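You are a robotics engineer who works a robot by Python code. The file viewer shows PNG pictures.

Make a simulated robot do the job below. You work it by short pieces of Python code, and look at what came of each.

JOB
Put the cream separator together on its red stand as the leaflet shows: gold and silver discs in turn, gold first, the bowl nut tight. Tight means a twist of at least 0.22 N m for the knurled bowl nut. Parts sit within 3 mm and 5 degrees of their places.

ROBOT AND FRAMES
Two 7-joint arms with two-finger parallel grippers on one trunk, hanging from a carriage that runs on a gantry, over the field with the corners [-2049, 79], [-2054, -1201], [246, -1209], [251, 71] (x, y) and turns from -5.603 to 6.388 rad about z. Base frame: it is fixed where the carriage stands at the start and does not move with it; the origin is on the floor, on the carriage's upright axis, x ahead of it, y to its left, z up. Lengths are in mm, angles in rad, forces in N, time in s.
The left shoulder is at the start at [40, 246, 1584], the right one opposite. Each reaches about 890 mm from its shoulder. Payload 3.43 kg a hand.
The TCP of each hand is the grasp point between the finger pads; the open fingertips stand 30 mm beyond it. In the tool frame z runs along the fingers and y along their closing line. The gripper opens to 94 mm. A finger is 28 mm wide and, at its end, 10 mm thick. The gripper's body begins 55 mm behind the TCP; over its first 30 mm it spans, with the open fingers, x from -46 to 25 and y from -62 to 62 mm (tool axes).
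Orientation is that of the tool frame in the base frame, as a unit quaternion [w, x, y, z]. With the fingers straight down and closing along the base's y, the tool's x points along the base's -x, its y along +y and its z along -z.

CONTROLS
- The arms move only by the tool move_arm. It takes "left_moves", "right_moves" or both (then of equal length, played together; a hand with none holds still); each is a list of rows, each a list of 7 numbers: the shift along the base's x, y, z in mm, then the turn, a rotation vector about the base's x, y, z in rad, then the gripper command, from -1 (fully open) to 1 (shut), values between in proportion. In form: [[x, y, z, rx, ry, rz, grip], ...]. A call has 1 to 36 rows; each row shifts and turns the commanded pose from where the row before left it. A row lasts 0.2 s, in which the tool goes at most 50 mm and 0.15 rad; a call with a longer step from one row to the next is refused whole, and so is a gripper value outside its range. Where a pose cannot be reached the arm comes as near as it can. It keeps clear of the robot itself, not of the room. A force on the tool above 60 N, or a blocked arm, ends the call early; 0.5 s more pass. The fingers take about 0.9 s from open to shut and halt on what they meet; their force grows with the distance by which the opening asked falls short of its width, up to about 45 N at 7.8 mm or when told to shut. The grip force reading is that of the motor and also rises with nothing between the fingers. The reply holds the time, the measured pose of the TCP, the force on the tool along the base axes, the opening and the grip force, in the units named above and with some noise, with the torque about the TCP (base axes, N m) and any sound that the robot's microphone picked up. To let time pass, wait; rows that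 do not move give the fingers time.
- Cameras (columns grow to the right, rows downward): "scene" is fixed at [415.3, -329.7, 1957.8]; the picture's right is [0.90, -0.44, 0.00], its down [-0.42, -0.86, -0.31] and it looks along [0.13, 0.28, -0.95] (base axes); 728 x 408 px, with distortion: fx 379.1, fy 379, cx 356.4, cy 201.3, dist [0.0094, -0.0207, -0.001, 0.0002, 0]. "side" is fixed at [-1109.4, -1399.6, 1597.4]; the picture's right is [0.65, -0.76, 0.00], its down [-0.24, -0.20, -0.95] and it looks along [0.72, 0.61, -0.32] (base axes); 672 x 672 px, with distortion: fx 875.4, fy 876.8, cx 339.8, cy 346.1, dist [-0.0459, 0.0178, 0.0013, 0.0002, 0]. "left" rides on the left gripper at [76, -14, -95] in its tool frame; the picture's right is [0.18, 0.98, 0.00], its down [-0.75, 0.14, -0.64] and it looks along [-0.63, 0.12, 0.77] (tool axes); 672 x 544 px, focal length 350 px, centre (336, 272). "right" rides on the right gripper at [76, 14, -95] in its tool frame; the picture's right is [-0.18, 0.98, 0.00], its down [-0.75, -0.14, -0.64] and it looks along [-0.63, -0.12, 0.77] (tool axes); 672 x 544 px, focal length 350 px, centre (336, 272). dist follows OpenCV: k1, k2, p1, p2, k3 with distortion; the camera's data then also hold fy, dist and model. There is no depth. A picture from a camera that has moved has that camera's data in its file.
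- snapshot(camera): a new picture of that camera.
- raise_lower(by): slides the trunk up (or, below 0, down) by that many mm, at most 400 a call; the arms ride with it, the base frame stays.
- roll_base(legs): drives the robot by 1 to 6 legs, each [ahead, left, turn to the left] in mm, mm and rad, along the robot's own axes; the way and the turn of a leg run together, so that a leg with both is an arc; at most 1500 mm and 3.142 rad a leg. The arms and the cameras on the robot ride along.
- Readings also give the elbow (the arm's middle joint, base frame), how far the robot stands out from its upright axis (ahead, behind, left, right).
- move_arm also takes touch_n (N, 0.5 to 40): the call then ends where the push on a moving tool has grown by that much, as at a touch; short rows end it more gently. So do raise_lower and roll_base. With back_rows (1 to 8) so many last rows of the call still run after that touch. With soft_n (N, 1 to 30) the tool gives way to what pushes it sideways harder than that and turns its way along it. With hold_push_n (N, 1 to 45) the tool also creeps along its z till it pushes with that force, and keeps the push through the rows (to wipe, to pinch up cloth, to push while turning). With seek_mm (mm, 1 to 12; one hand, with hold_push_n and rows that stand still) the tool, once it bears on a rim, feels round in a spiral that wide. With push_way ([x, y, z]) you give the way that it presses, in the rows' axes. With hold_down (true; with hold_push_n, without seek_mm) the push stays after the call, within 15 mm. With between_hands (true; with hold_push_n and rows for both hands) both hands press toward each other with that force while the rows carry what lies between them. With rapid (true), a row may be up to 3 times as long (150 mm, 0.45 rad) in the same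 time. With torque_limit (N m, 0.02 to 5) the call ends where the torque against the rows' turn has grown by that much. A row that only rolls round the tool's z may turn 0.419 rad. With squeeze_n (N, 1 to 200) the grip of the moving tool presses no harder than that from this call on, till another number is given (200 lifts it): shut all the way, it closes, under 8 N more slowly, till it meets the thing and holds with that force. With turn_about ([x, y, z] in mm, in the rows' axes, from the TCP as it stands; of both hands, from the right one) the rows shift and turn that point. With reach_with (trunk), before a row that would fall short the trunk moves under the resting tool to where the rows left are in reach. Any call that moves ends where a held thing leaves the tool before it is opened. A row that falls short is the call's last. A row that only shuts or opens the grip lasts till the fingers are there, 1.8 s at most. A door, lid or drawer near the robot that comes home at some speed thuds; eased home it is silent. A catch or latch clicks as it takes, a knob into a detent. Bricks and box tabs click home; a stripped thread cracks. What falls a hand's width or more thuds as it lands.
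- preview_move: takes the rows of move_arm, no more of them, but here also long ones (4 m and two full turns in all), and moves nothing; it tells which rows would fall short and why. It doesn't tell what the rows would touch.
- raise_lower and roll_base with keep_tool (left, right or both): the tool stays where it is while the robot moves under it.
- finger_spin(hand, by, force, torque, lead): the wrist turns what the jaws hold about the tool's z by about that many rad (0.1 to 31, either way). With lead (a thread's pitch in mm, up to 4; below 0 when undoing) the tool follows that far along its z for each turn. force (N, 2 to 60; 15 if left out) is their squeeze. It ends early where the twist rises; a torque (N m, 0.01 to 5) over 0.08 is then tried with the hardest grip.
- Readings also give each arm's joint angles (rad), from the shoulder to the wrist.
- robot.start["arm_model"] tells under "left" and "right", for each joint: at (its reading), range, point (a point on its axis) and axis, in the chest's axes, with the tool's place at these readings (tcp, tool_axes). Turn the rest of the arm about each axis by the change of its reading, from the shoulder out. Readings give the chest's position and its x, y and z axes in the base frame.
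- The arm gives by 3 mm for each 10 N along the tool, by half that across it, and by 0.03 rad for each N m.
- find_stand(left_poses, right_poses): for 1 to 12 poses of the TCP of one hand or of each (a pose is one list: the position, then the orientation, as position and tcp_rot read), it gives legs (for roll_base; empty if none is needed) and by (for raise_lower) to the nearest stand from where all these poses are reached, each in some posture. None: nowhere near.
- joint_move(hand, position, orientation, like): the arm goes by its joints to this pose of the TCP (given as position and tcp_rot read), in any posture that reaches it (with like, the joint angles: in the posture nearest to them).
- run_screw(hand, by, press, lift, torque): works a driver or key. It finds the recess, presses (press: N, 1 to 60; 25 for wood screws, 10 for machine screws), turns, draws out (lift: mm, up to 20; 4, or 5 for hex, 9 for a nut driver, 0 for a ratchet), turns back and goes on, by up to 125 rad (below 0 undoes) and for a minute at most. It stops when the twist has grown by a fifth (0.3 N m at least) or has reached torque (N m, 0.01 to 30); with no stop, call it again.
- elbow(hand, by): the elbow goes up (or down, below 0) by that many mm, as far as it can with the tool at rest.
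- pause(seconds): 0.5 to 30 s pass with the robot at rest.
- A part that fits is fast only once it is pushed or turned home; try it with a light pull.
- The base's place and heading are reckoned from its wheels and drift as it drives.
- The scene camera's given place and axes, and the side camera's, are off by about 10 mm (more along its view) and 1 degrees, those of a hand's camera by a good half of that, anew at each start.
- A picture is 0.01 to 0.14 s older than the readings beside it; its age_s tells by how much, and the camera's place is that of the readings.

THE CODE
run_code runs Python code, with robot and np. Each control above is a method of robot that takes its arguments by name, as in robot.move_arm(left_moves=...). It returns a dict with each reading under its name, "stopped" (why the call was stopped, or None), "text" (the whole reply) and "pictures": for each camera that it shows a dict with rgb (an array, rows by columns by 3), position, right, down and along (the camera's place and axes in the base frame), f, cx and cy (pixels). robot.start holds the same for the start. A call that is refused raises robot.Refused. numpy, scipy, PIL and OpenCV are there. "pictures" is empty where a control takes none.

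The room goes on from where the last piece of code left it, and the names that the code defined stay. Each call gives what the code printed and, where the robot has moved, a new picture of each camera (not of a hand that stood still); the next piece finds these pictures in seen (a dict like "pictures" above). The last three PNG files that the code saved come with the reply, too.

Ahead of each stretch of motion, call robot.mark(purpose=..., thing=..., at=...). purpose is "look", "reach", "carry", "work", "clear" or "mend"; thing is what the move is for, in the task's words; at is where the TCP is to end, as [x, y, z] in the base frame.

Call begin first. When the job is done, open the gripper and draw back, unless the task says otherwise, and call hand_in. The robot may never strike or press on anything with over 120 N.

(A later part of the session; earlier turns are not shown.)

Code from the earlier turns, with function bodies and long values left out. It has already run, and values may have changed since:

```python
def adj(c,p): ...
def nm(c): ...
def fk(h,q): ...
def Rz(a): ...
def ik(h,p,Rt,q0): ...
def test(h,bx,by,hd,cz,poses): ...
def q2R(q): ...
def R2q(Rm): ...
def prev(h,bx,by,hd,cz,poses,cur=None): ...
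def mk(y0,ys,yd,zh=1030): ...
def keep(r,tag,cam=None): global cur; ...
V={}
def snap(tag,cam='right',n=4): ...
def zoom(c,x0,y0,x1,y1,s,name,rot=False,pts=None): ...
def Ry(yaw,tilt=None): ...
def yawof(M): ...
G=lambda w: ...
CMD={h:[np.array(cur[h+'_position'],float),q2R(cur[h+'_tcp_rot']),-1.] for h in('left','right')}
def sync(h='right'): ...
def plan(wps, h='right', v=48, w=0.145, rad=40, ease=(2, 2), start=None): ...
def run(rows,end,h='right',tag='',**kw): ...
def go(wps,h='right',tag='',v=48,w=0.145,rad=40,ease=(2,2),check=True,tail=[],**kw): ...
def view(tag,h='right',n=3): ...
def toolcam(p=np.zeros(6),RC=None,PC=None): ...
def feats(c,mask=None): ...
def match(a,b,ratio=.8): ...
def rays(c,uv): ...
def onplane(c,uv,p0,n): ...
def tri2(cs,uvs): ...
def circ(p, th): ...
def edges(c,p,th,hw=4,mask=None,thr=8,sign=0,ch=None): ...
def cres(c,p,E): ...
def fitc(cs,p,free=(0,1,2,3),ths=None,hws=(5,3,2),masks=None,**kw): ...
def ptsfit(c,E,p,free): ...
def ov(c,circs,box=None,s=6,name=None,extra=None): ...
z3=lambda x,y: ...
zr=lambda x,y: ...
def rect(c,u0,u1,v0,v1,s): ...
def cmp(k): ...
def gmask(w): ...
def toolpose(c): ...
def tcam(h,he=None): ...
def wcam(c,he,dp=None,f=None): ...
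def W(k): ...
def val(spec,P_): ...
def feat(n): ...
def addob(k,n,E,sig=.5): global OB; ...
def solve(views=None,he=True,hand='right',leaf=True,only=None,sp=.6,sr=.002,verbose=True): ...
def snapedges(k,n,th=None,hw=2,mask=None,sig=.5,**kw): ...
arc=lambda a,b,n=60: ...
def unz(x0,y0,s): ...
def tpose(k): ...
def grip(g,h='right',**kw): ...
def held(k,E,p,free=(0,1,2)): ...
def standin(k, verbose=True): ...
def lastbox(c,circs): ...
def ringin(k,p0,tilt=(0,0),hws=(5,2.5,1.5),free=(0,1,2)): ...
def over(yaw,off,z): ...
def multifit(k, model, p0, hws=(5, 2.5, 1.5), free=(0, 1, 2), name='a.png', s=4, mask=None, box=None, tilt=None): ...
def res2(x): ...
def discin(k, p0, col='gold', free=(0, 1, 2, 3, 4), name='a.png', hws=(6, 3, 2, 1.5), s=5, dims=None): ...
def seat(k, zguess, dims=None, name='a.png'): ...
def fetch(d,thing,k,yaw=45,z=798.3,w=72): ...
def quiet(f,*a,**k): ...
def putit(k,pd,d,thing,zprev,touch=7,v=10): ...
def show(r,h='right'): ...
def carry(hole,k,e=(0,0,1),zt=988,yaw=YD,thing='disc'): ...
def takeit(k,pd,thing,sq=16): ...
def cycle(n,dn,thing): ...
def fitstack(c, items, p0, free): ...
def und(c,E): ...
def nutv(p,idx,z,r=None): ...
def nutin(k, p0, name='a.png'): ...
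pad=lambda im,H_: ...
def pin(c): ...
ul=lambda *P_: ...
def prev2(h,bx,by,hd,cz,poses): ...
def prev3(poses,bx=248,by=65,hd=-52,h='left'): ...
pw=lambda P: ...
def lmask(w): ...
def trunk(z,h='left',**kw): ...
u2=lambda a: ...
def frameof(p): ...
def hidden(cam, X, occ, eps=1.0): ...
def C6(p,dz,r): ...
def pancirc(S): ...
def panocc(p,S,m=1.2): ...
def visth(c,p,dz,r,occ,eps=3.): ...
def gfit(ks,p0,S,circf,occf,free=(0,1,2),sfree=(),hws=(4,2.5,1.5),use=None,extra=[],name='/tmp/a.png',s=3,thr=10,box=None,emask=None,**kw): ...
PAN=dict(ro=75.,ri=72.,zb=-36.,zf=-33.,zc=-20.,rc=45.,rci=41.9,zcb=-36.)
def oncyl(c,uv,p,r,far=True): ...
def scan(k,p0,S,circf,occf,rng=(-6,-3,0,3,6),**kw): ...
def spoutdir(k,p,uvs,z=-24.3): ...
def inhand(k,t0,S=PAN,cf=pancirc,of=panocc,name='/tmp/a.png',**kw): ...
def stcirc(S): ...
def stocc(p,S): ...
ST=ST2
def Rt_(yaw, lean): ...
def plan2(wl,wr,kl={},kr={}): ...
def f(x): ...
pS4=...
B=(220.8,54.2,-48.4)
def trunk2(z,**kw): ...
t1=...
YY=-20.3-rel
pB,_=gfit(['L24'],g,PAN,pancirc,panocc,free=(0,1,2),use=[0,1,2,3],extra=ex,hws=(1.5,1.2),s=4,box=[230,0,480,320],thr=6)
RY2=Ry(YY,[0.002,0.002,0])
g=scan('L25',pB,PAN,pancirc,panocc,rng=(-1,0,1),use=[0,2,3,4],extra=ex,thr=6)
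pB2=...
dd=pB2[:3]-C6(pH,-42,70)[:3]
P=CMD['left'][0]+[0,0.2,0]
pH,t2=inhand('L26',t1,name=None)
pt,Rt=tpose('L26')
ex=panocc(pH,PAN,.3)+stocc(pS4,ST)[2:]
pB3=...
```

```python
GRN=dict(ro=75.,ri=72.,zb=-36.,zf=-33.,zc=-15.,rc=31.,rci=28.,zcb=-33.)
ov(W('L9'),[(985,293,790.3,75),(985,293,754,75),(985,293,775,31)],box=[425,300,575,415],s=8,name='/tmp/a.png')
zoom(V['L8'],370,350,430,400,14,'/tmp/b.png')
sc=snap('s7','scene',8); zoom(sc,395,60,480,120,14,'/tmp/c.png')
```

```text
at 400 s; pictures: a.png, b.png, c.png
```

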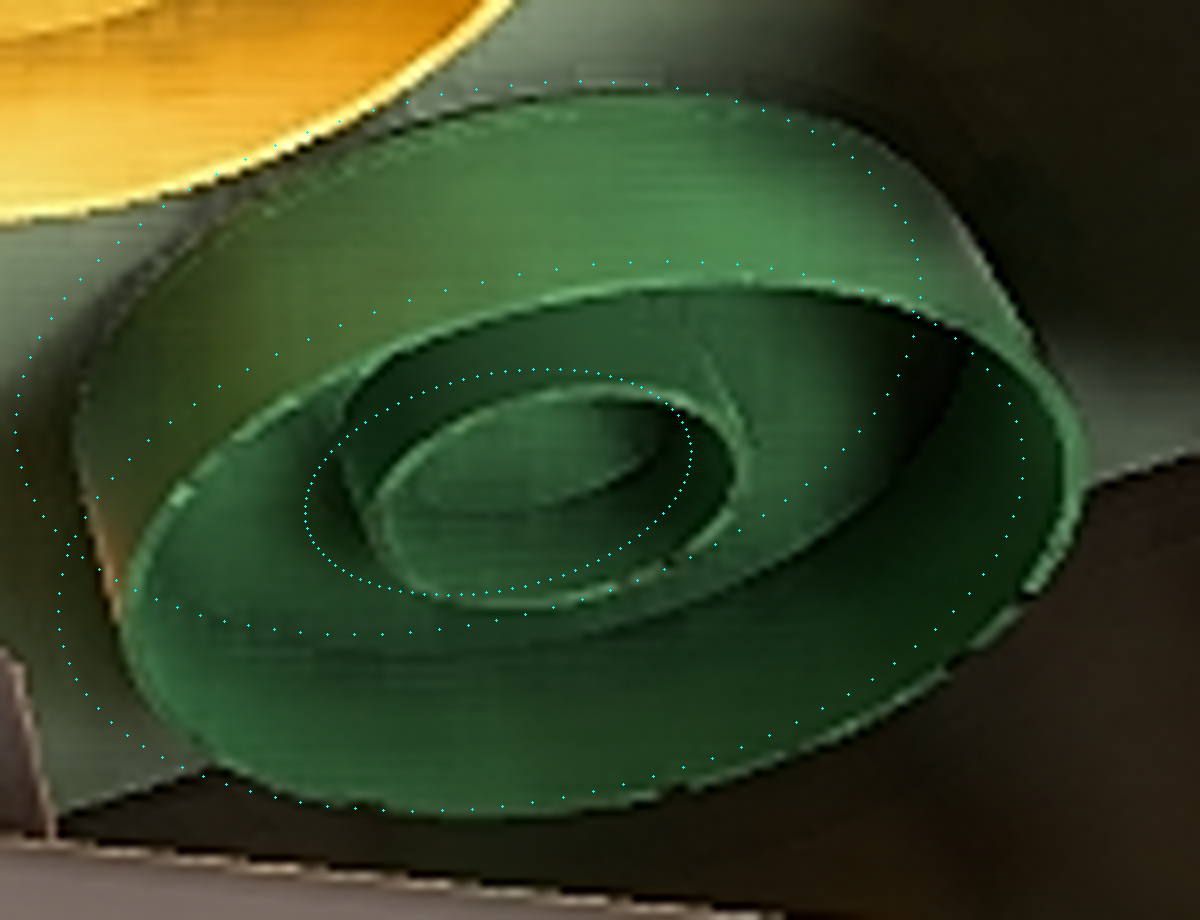

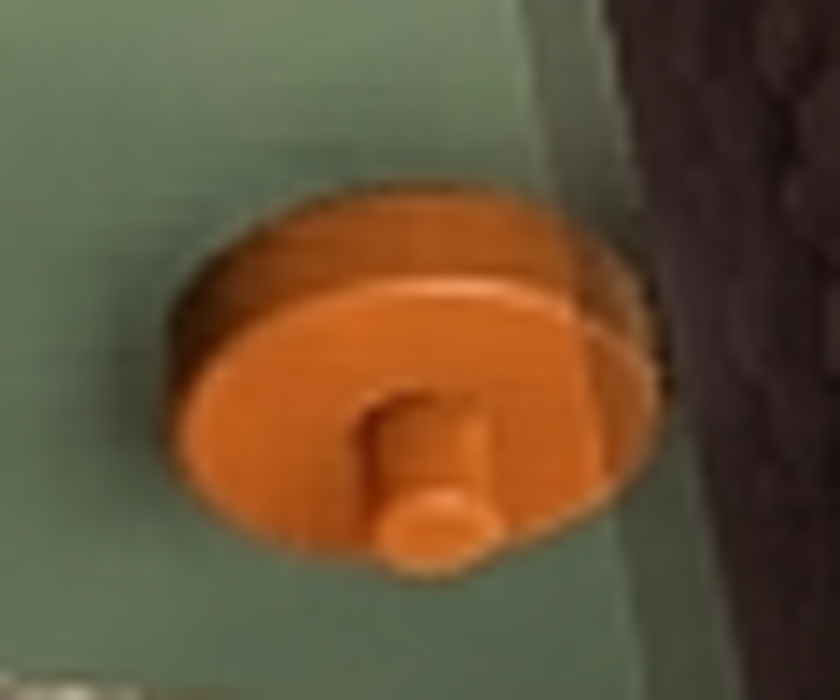

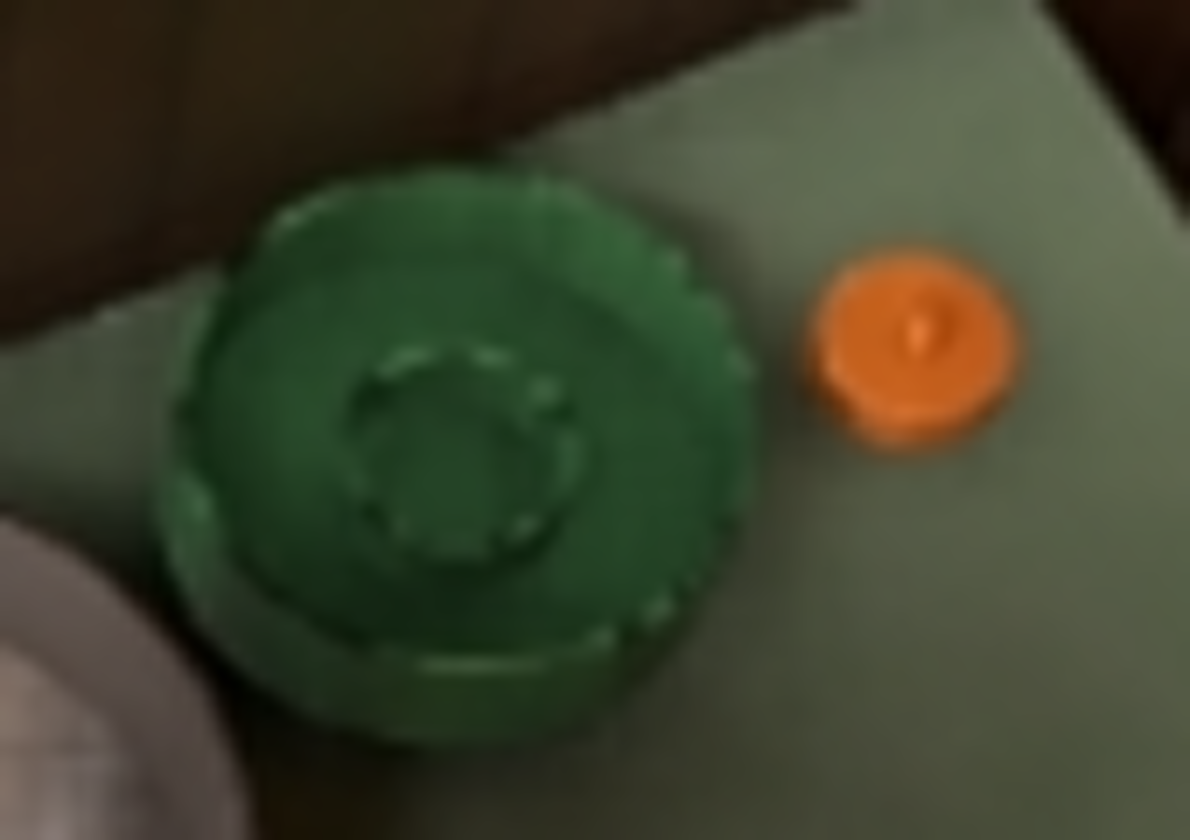

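```python
ua=unz(425,300,8); c=W('L9')
G1=fitstack(c,[(ua((122,620),(180,490),(300,395),(500,305),(750,275),(950,315),(1085,460),(1040,590),(850,735),(600,808),(400,812),(230,770)),'z','r'),(ua((75,420),(150,280),(400,130),(650,92),(850,125)),'zb','r'),(ua((378,520),(450,430),(600,383),(720,410),(745,470),(680,560),(520,608),(410,580)),'zc','rc')],dict(x=980,y=300,z=790,r=75,zb=754.5,zc=775,rc=30),['x','y','z','zc','rc'])
ub=unz(370,350,14); c8=W('L8')
F1=fitstack(c8,[(ub((178,420),(260,320),(430,280),(580,315),(660,400),(600,500),(300,550)),'z','r'),(ub((170,340),(280,220),(420,185),(560,215)),'zb','r'),(ub((372,535),(435,490),(505,530),(440,578)),'zs','rs'),(ub((357,440),(410,392),(470,400)),'z','rs')],dict(x=1105,y=285,z=763,r=26,zb=748.6,zs=780,rs=6),['x','y','z','r','zs','rs'])
gx,gy=G1['x'],G1['y']
for y0 in(0,-30):
  for cz in(1380,1360): print(y0,cz,prev3([((690,-16,1020),-66,1534),((gx,gy,995),y0,1534),((gx,gy,790),y0,cz),((gx,gy,790+1545-cz),y0,1545),((860,170,1030),y0-15,1545),((690,-16,1030),-45,1545),((690,-16,1000),-45,1545)],*B)[:150])
for ln in(0,10,15,20):
  for cz in(1340,1300,1260,1220,1180):
    t=prev3([((900,200,1000),0,1534),((F1['x']-25*np.sin(np.radians(ln)),F1['y'],796),Rt_(8,ln),cz)],*B)
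    if 'every' in t: print('lean',ln,cz); break
```

```text
{'x': 977.2, 'y': 300.5, 'z': 791.0, 'r': 75.0, 'zb': 754.5, 'zc': 776.4, 'rc': 30.0} rms 0.36
{'x': 1109.6, 'y': 287.8, 'z': 760.2, 'r': 25.5, 'zb': 748.6, 'zs': 773.3, 'rs': 7.0} rms 0.27
0 1380 every row is in reach
0 1360 every row is in reach
-30 1380 every row is in reach
-30 1360 every row is in reach
lean 10 1260
lean 15 1260
lean 20 1300
at 400 s; pictures: scene, side
```

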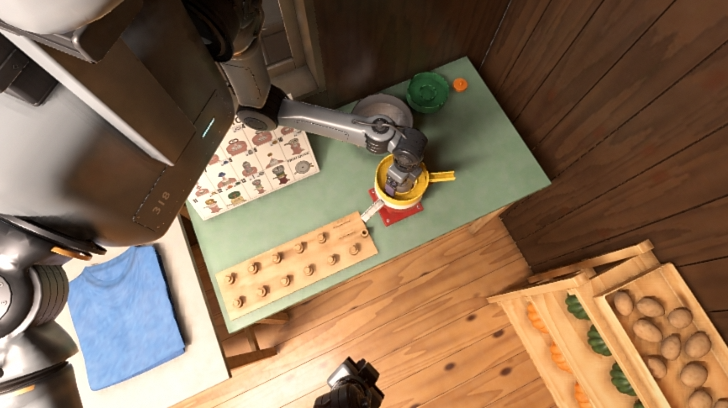

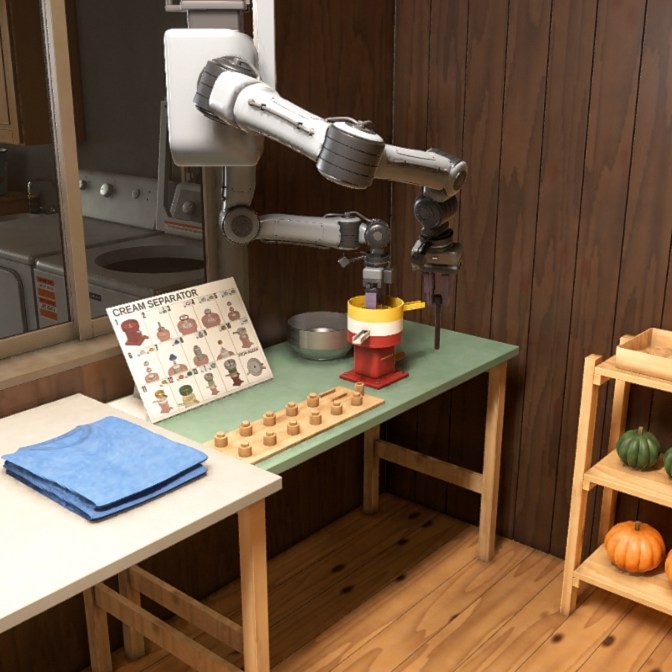

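```python
robot.mark(purpose='clear',thing='yellow spout',at=[690,-15,1015])
grip(-1,'left')
P=CMD['left'][0].copy()
go([(P+[0,0,22],None,None),(P+[0,0,58],None,None)],'left',v=20,ease=(5,0),rad=2)
view('L27','left',2)
RF=Rt_(8,10); FC=np.array([1109.6,287.8,0]); GF=FC+[0,0,767.5]-RF@np.array([3,0,24.5])
robot.mark(purpose='reach',thing='orange float',at=GF.round(1).tolist())
go([((760,35,1050),Ry(-55),None),(GF+[-3,0,312],RF,G(30))],'left',v=44,rad=50,ease=(1,3))
trunk2(1260)
c=view('L28','left',3); cmp('L28')
ov(W('L28'),[(1109.6,287.8,760.2,25.5),(1109.6,287.8,748.6,25.5),(1109.6,287.8,773.3,6.5)],s=6,name='/tmp/b.png')
pYs,_=gfit(['L27'],[690.5,-16,965,0,0],PAN,pancirc,panocc,free=(0,1,2,3,4),use=[0,1,2,3,4,5,7],extra=stocc(pS4,ST)[2:],hws=(3,2,1.5),s=2)
```

```text
t 400.7 stop None | p [690.6, -15.0, 965.1] yaw -65.8 z [0.001, -0.003, -1.0] F [-0.1, 0.4, 0.4] T [0.02, 0.01, 0.0] w 94.1 gf 0.1 chest z 1534.1
t 402.3 stop None | p [691.4, -16.4, 1020.3] yaw -65.8 z [0.002, -0.004, -1.0] F [-0.5, -0.2, 0.2] T [-0.02, 0.01, -0.01] w 94.1 gf 0.0 chest z 1534.1
t 406.0 stop None | p [1107.2, 286.4, 1102.1] yaw 7.7 z [0.17, 0.025, -0.985] F [-0.1, 0.5, 0.2] T [0.0, 0.03, 0.02] w 29.6 gf 0.1 chest z 1534.1
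t 410.7 stop None | p [1105.7, 287.1, 828.3] yaw 7.7 z [0.168, 0.025, -0.985] F [-1.0, 0.1, -0.5] T [0.02, 0.0, 0.01] w 29.6 gf 0.0 chest z 1259.7
   right [379.7, -417.4, 1131.1] 22.2 35.2 elbows [727.6, 227.3, 1097.4] [32.1, -465.1, 1336.1]
L28 cam-pose [1105.377  287.294  828.363] cmd-cam [-0.065  0.325  1.686] read-cam [ 0.323 -0.194 -0.063] rot cmd-cam [-0.96  -3.232  5.126] rot read-cam [1.032 0.827 0.325]
['L27'] p [689.42 -17.59 965.41] tilt deg [-0.18 -0.03] {} in tool [-0.37 -1.6  56.21] med 0.15
    [(137, 0.1), (143, -0.1), (30, 0.1), (108, -0.2), (180, 0.1), (180, 0.1), (63, 0.2)]
at 411 s; pictures: scene, left, side, b.png, a.png
```

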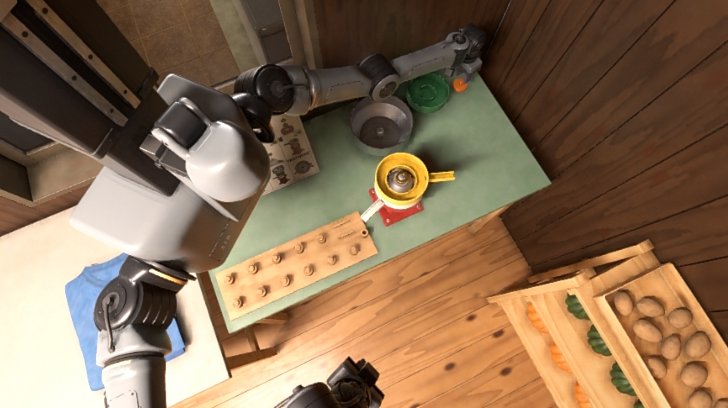

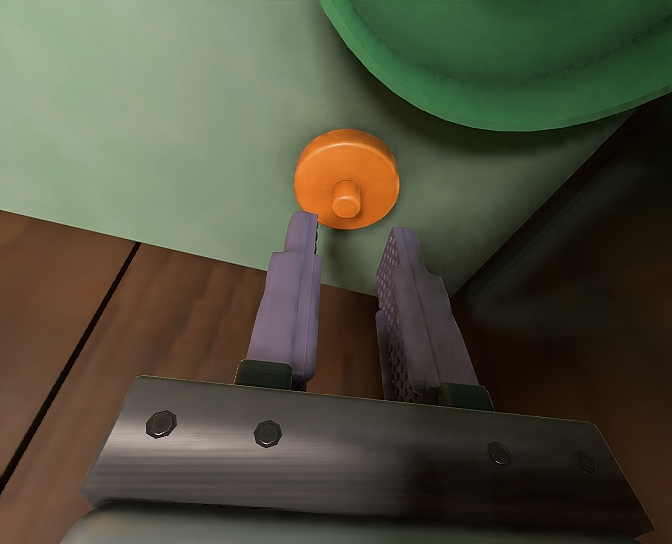

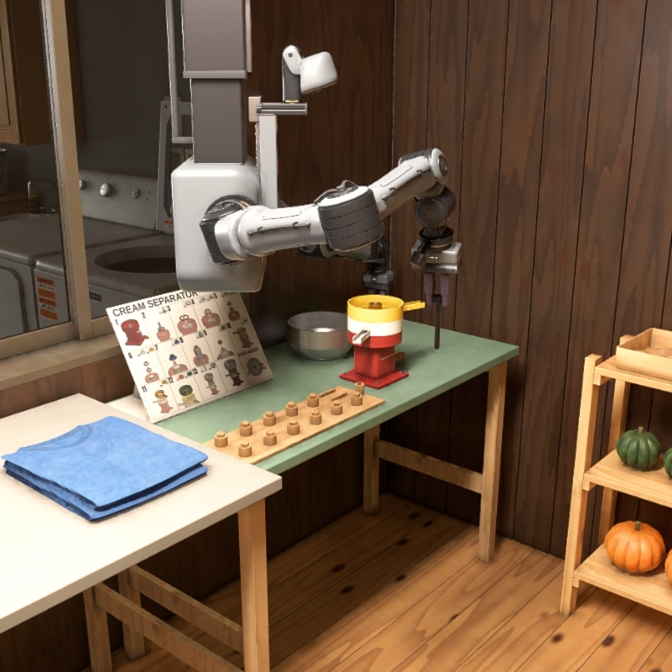

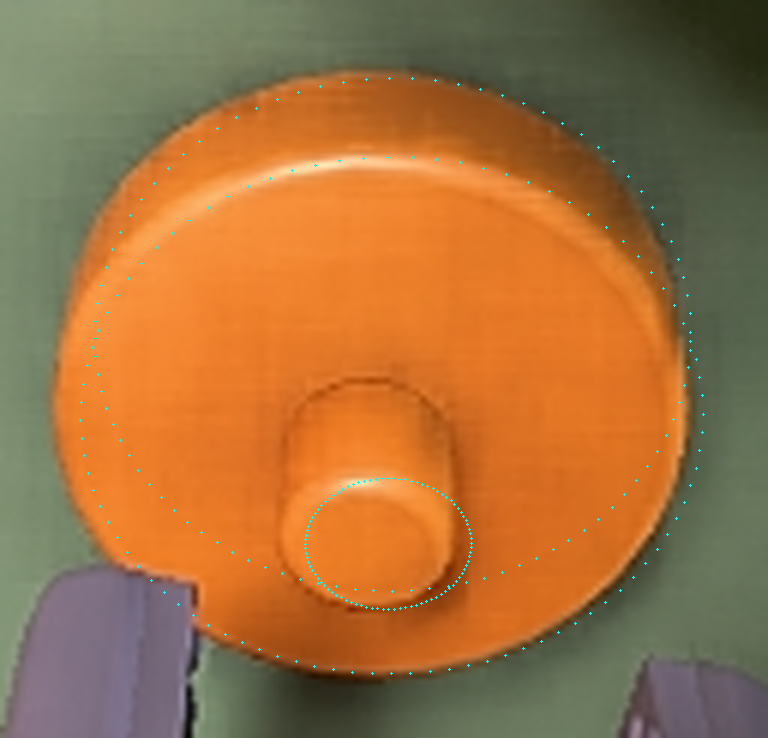

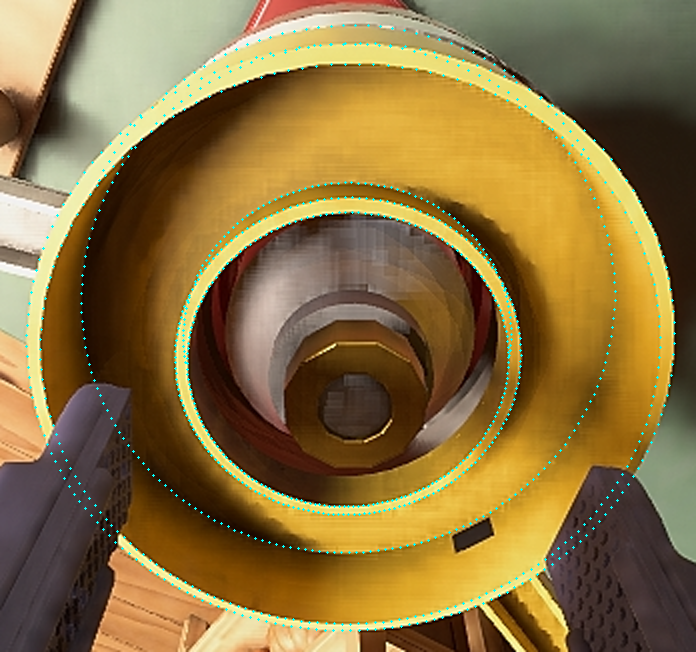

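```python
FLO=dict(r=26.,zb=-12.,rs=7.,zs=13.)
def flcirc(S): return [(-.5,S['r']-.2),(S['zb']+.5,S['r']-.2),(0,S['rs']),(S['zs']-.5,S['rs']-.2)]
def flocc(p,S): return [(p,'cyl',S['r']-.5,S['zb'],-.7),(p,'ann',-1.2,0,S['r']-.6),(p,'cyl',S['rs']-.4,0,S['zs']-.8),(p,'ann',S['zs']-1,0,S['rs']-.5)]
pF,FL2=gfit(['L28'],[1109.6,286,760.6,0,0],FLO,flcirc,flocc,free=(0,1),sfree=('r','zb','rs','zs'),hws=(3,2,1.5),s=6,thr=5)
pt,Rt=tpose('L28'); off=CMD['left'][0]-pt
# lowest fingertip corner (tool x=14, z=32) 1 mm over the float's top; stem at tool x=+3
zlow=pF[2]+1.0; zs_=zlow+(14-3)*np.sin(np.radians(10)); GF=np.r_[pF[:2],zs_]-RF@np.array([3,0,32]); print(GF)
print(robot.preview_move(left_moves=plan([(GF,None,None)],'left')[0])['text'])
```

```text
['L28'] p [1109.99  286.08  760.6 ] tilt deg [0. 0.] {'r': 26.1, 'zb': -12.37, 'rs': 6.82, 'zs': 12.76} in tool [ 7.22 -1.91 67.52] med 0.21
    [(156, 0.1), (85, -0.0), (100, 0.2), (179, -0.1)]
[1107.413  285.722  795.545]
left hand would fall short: row 2, 3 (row 2: the arm is stretched; short by 5.0 mm and 0.0 rad; the last pose is in reach with the trunk moved by -50.0 mm; with reach_with the robot looks for a place from which the rows are in reach)
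at 411 s; pictures: scene, side, a.png
```

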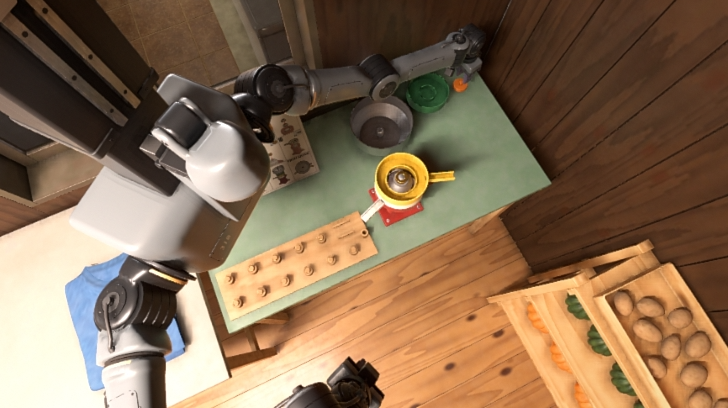

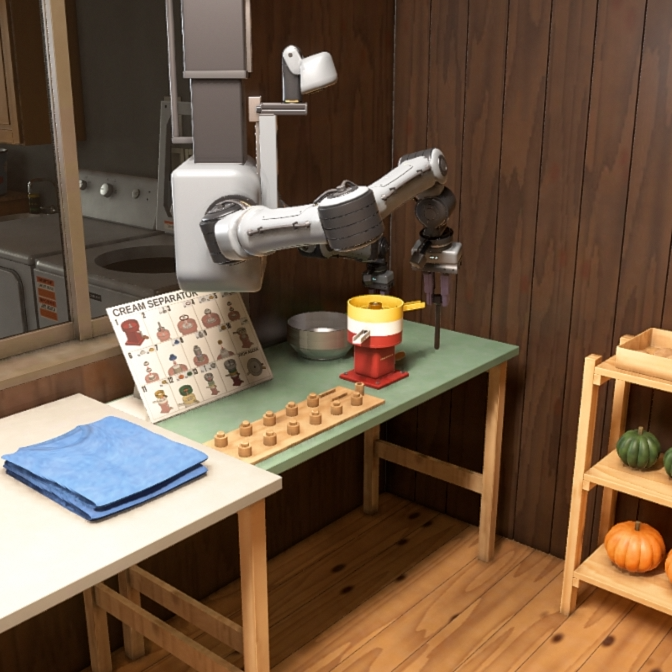

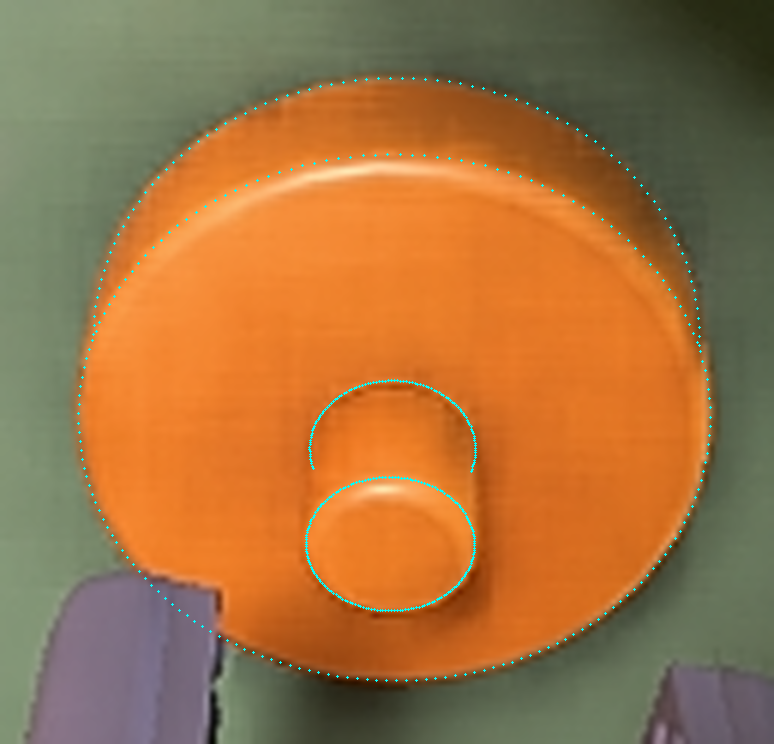

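```python
FLO=FL2; RF=Rt_(8,12); zs_=pF[2]+0.7+(14-3)*np.sin(np.radians(12)); GF=np.r_[pF[:2],zs_]-RF@np.array([3,0,32])
trunk2(1238)
go([(GF+[0,0,5],RF,None),(GF+[0,0,0.5],None,None)],'left',v=4,w=.03,ease=(0,1),rad=2,touch_n=4)
c=view('L29','left',2); pF2,_=gfit(['L29'],pF,FLO,flcirc,flocc,free=(0,1,2),hws=(4,2,1.5),s=5,thr=5); pt,Rt=tpose('L29')
print('corner over top',(pt+Rt@[14,0,32])[2]-pF2[2],cur['left_joint angles'])
```

```text
t 411.7 stop None | p [1106.4, 287.3, 806.9] yaw 7.7 z [0.168, 0.025, -0.985] F [0.5, -0.7, 0.2] T [0.0, 0.01, -0.01] w 29.6 gf 0.1 chest z 1239.7
   right [379.8, -417.4, 1131.0] 22.2 35.3 elbows [727.8, 225.7, 1073.1] [30.5, -460.0, 1331.4]
t 412.8 stop None | p [1107.7, 284.9, 796.5] yaw 7.7 z [0.202, 0.026, -0.979] F [-0.3, -0.5, 2.7] T [-0.01, 0.0, 0.05] w 29.6 gf 0.1 chest z 1239.8
['L29'] p [1109.97  285.49  762.25] tilt deg [0. 0.] {} in tool [ 4.4   0.16 34.55] med 0.26
    [(89, 0.1), (81, 0.0), (93, 0.1), (151, 0.0)]
corner over top 0.5501705264503016 [0.686, 0.726, 0.742, 0.463, 0.136, -1.208, -0.143]
at 413 s; pictures: scene, left, side, a.png
```

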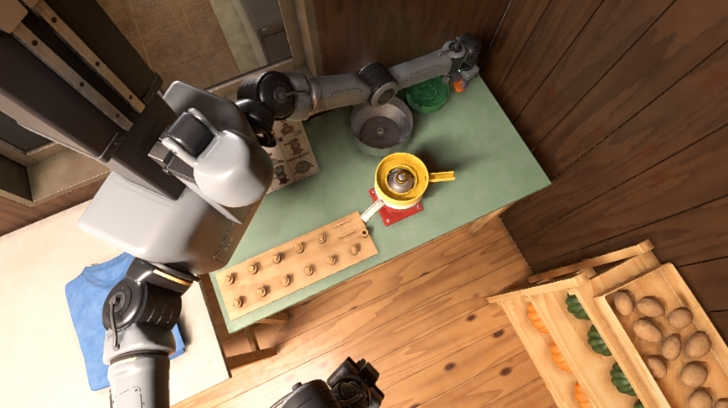

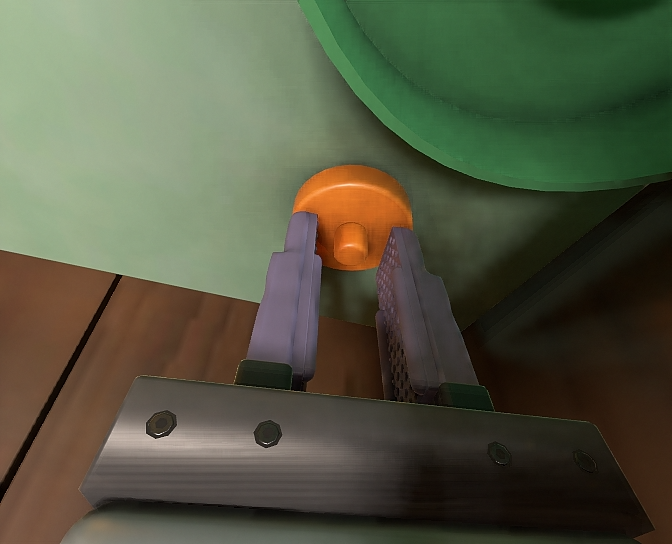

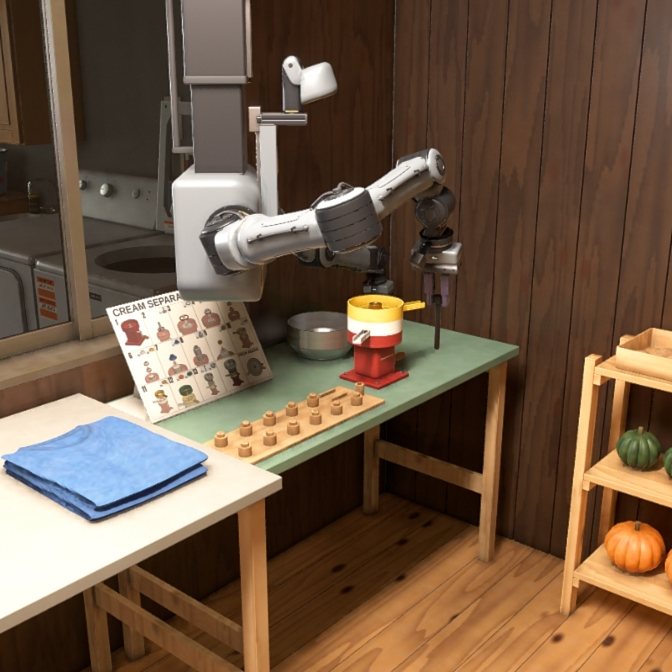

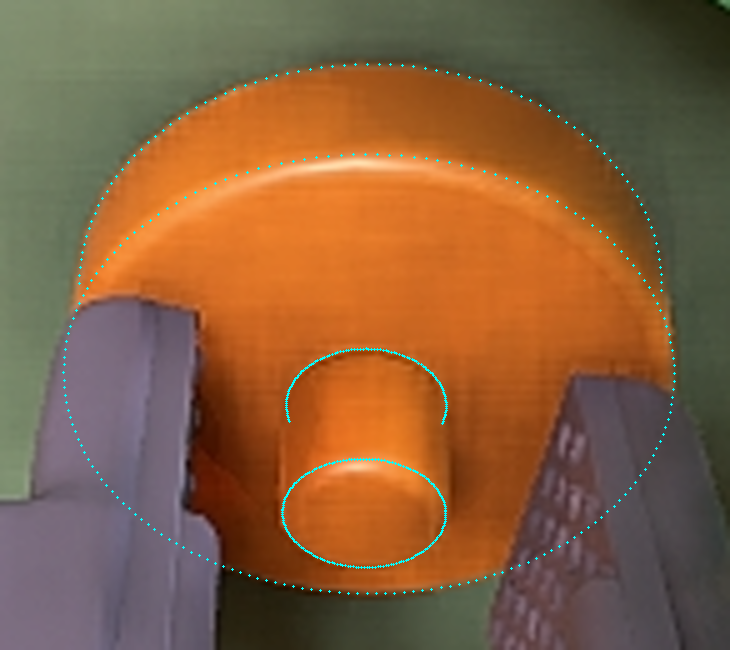

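```python
grip(G(9.5),'left')
robot.mark(purpose='carry',thing='orange float',at=[975,300,805])
P=CMD['left'][0].copy(); tF=np.array([4.4,0.16,34.55]); tg=np.array([977.2,300.5,794])-RF@tF
go([(P+[0,0,8],None,None),(P+[-6,0,56],None,None),(tg+[0,0,26],None,None),(tg,None,None)],'left',v=20,rad=[3,22,14],ease=(5,3))
view('L30','left',3); pt,Rt=tpose('L30')
pH,_=gfit(['L30'],np.r_[pt+Rt@tF,0,0],FLO,flcirc,flocc,free=(0,1,2),hws=(4,2,1.5),s=4,thr=5,name='/tmp/b.png')
GRN=dict(ro=75.,ri=72.,zb=-36.,zf=-33.,zc=-14.5,rc=30.,rci=27.5,zcb=-33.)
def grocc(p,S,m=1.2): return [(p,'cyl',S['ro'],S['zb']-m,m),(p,'cyl',S['ri'],S['zb'],m),(p,'cyl',S['rc'],S['zf'],S['zc']+m),(p,'cyl',S['rci'],S['zcb'],S['zc']+m),(p,'ann',S['zf']-.3,0,S['ro']-.1)]
exF=lambda p:[(p,'cyl',FLO['r']+1,FLO['zb']-1,1),(p,'ann',0,0,FLO['r']+1),(p,'ann',FLO['zb'],0,FLO['r']+1)]
g=scan('L30',[977.2,300.5,791,0,0],GRN,pancirc,grocc,rng=(-2,0,2),extra=exF(pH),thr=3,use=[0,1,2,3])
pG,GR2=gfit(['L30'],g,GRN,pancirc,grocc,free=(0,1,2),use=[0,1,2,3],extra=exF(pH),hws=(2,1.5),s=3,thr=3); print(cur['left_elbow'])
```

```text
t 413.8 stop None | p [1107.5, 285.0, 796.5] yaw 7.8 z [0.202, 0.028, -0.979] F [0.3, -0.3, 4.2] T [-0.03, 0.06, -0.03] w 12.5 gf 15.8 chest z 1239.8
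t 416.9 stop None | p [975.4, 299.1, 825.6] yaw 7.7 z [0.202, 0.026, -0.979] F [0.5, 0.3, -0.9] T [0.03, -0.02, -0.01] w 12.5 gf 15.8 chest z 1239.8
['L30'] p [977.44 299.61 792.21] tilt deg [0. 0.] {} in tool [ 4.29  0.1  34.22] med 0.25
    [(97, 0.0), (84, 0.0), (16, 0.6), (8, 0.3)]
['L30'] p [974.62 298.54 791.75] tilt deg [0. 0.] {} in tool [ 7.26 -0.59 34.08] med 0.55
    [(56, -0.0), (94, 0.1), (2, 0.6), (38, -0.0)]
[588.3, 222.5, 942.7]
at 417 s; pictures: scene, left, side, b.png, a.png
```

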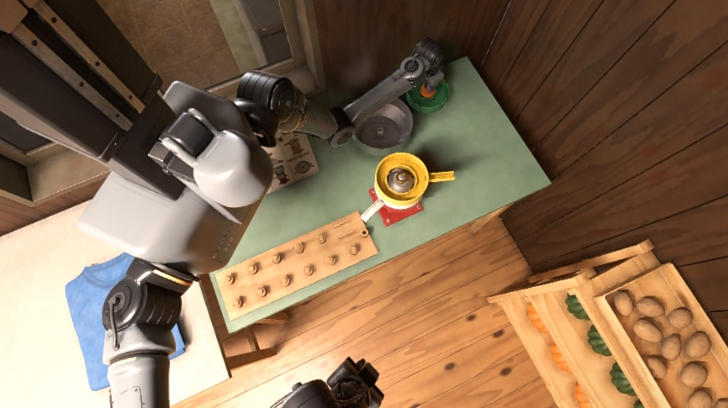

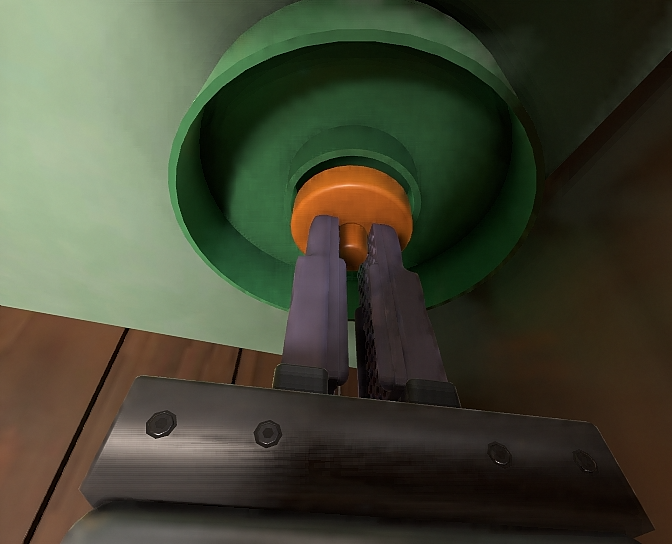

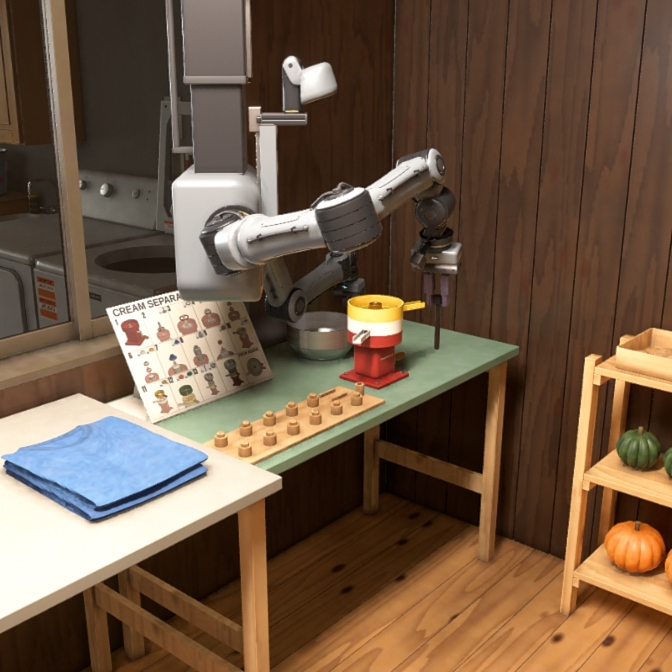

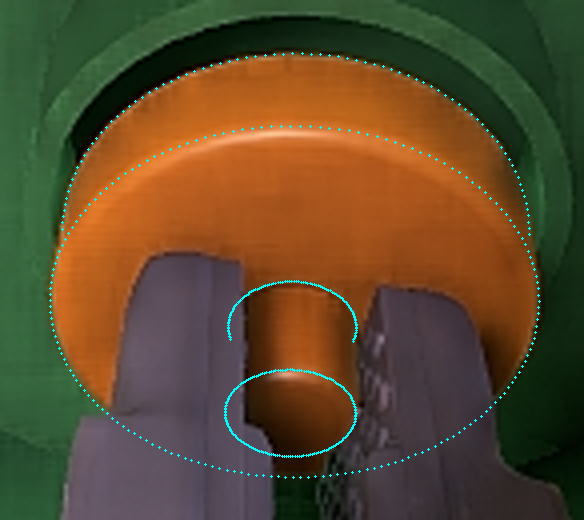

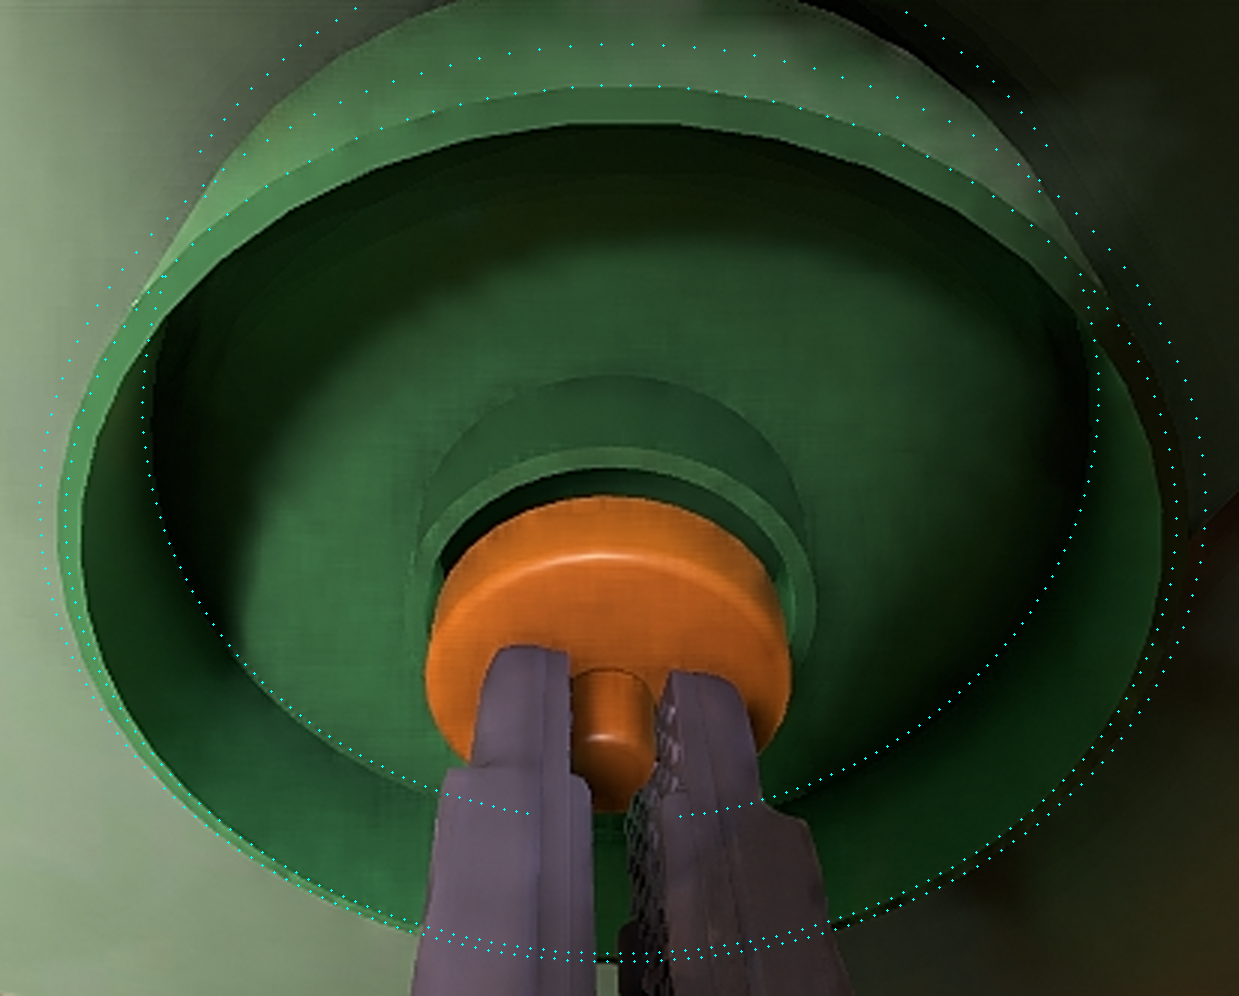

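```python
pG,GR2=gfit(['L30'],[977.8,299.8,789.3,0,0],GRN,pancirc,grocc,free=(0,1,2),use=[0,1,2,3],extra=exF(pH),hws=(3,2,1.5),name=None,thr=3)
pG,GR2=gfit(['L30'],pG,GRN,pancirc,grocc,free=(0,1,2),sfree=('zc','rc','rci'),use=[0,1,2,3,4,5,7],extra=exF(pH),hws=(3,2,1.5),s=3,thr=2.5)
print('chamber - float',pG[:3]-pH[:3])
```

```text
['L30'] p [977.83 299.83 790.36] tilt deg [0. 0.] {} in tool [ 4.26  0.26 36.12] med 0.29
    [(129, 0.3), (138, -0.2), (29, 0.3), (55, -1.1)]
['L30'] p [977.84 299.85 790.4 ] tilt deg [0. 0.] {'zc': -14.4, 'rc': 30.82, 'rci': 27.78} in tool [ 4.24  0.28 36.08] med 0.26
    [(132, 0.3), (138, -0.2), (29, 0.3), (65, -1.1), (101, -0.1), (86, -0.0), (74, 0.4)]
chamber - float [ 0.397  0.242 -1.808]
at 417 s; pictures: a.png
```

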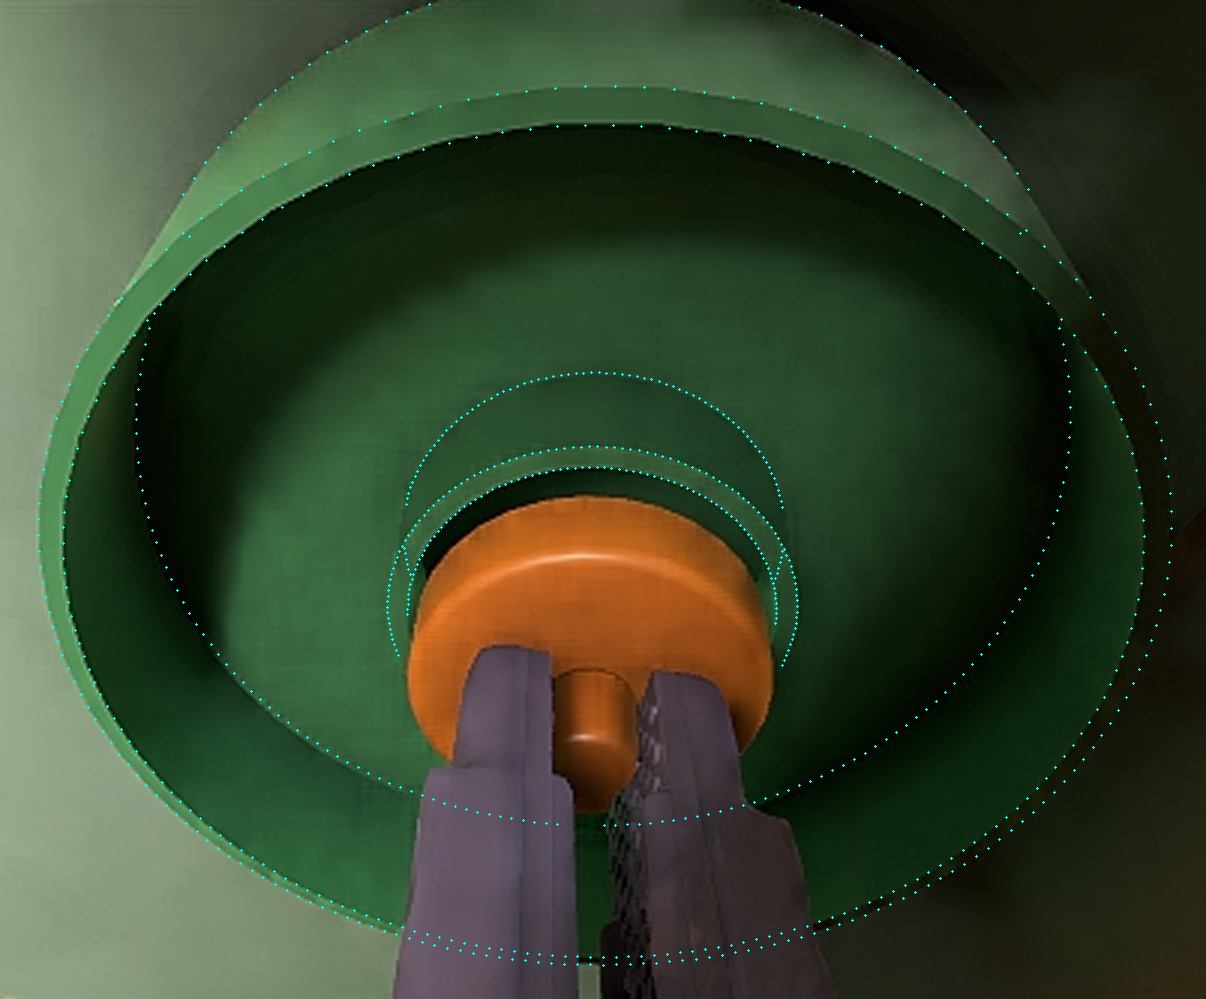

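```python
GRN=dict(GR2); GRN['zf']=-32.5; P=CMD['left'][0]+[0.3,0.2,0]
go([(P+[0,0,-25.5],None,None)],'left',v=4,ease=(0,4),touch_n=3)
view('L31','left',2); pt,Rt=tpose('L31')
pH,_=gfit(['L31'],np.r_[pt+Rt@[4.29,0.1,34.2],0,0],FLO,flcirc,flocc,free=(0,1,2),use=[0,2,3],hws=(3,2,1.5),thr=5,name=None)
pG2,_=gfit(['L31'],pG,GRN,pancirc,grocc,free=(0,1,2),use=[0,1,2,4,5,7],extra=[],hws=(4,2,1.5),s=3,thr=2.5)
print('chamber - float',pG2[:3]-pH[:3],cur['left_elbow'])
```

```text
t 419.0 stop stopped in row 8 (left hand): the force on the tool changed by as much as was asked; the commanded pose now lies on the row's line, as far along as the tool got | p [974.2, 299.3, 805.3] yaw 7.7 z [0.202, 0.026, -0.979] F [0.1, -0.2, 0.8] T [-0.03, -0.03, -0.03] w 12.5 gf 15.8 chest z 1239.7
['L31'] p [977.35 299.67 771.44] tilt deg [0. 0.] {} in tool [ 3.71  0.2  35.03] med 0.27
    [(61, 0.1), (24, -0.1), (17, 0.1)]
['L31'] p [977.16 299.59 790.4 ] tilt deg [0. 0.] {} in tool [ 0.06  0.13 16.42] med 0.22
    [(128, 0.2), (133, -0.3), (46, 0.1), (101, -0.1), (94, -0.1), (74, 0.0)]
chamber - float [-0.189 -0.076 18.964] [589.8, 218.6, 938.6]
at 419 s; pictures: scene, left, side, a.png
```

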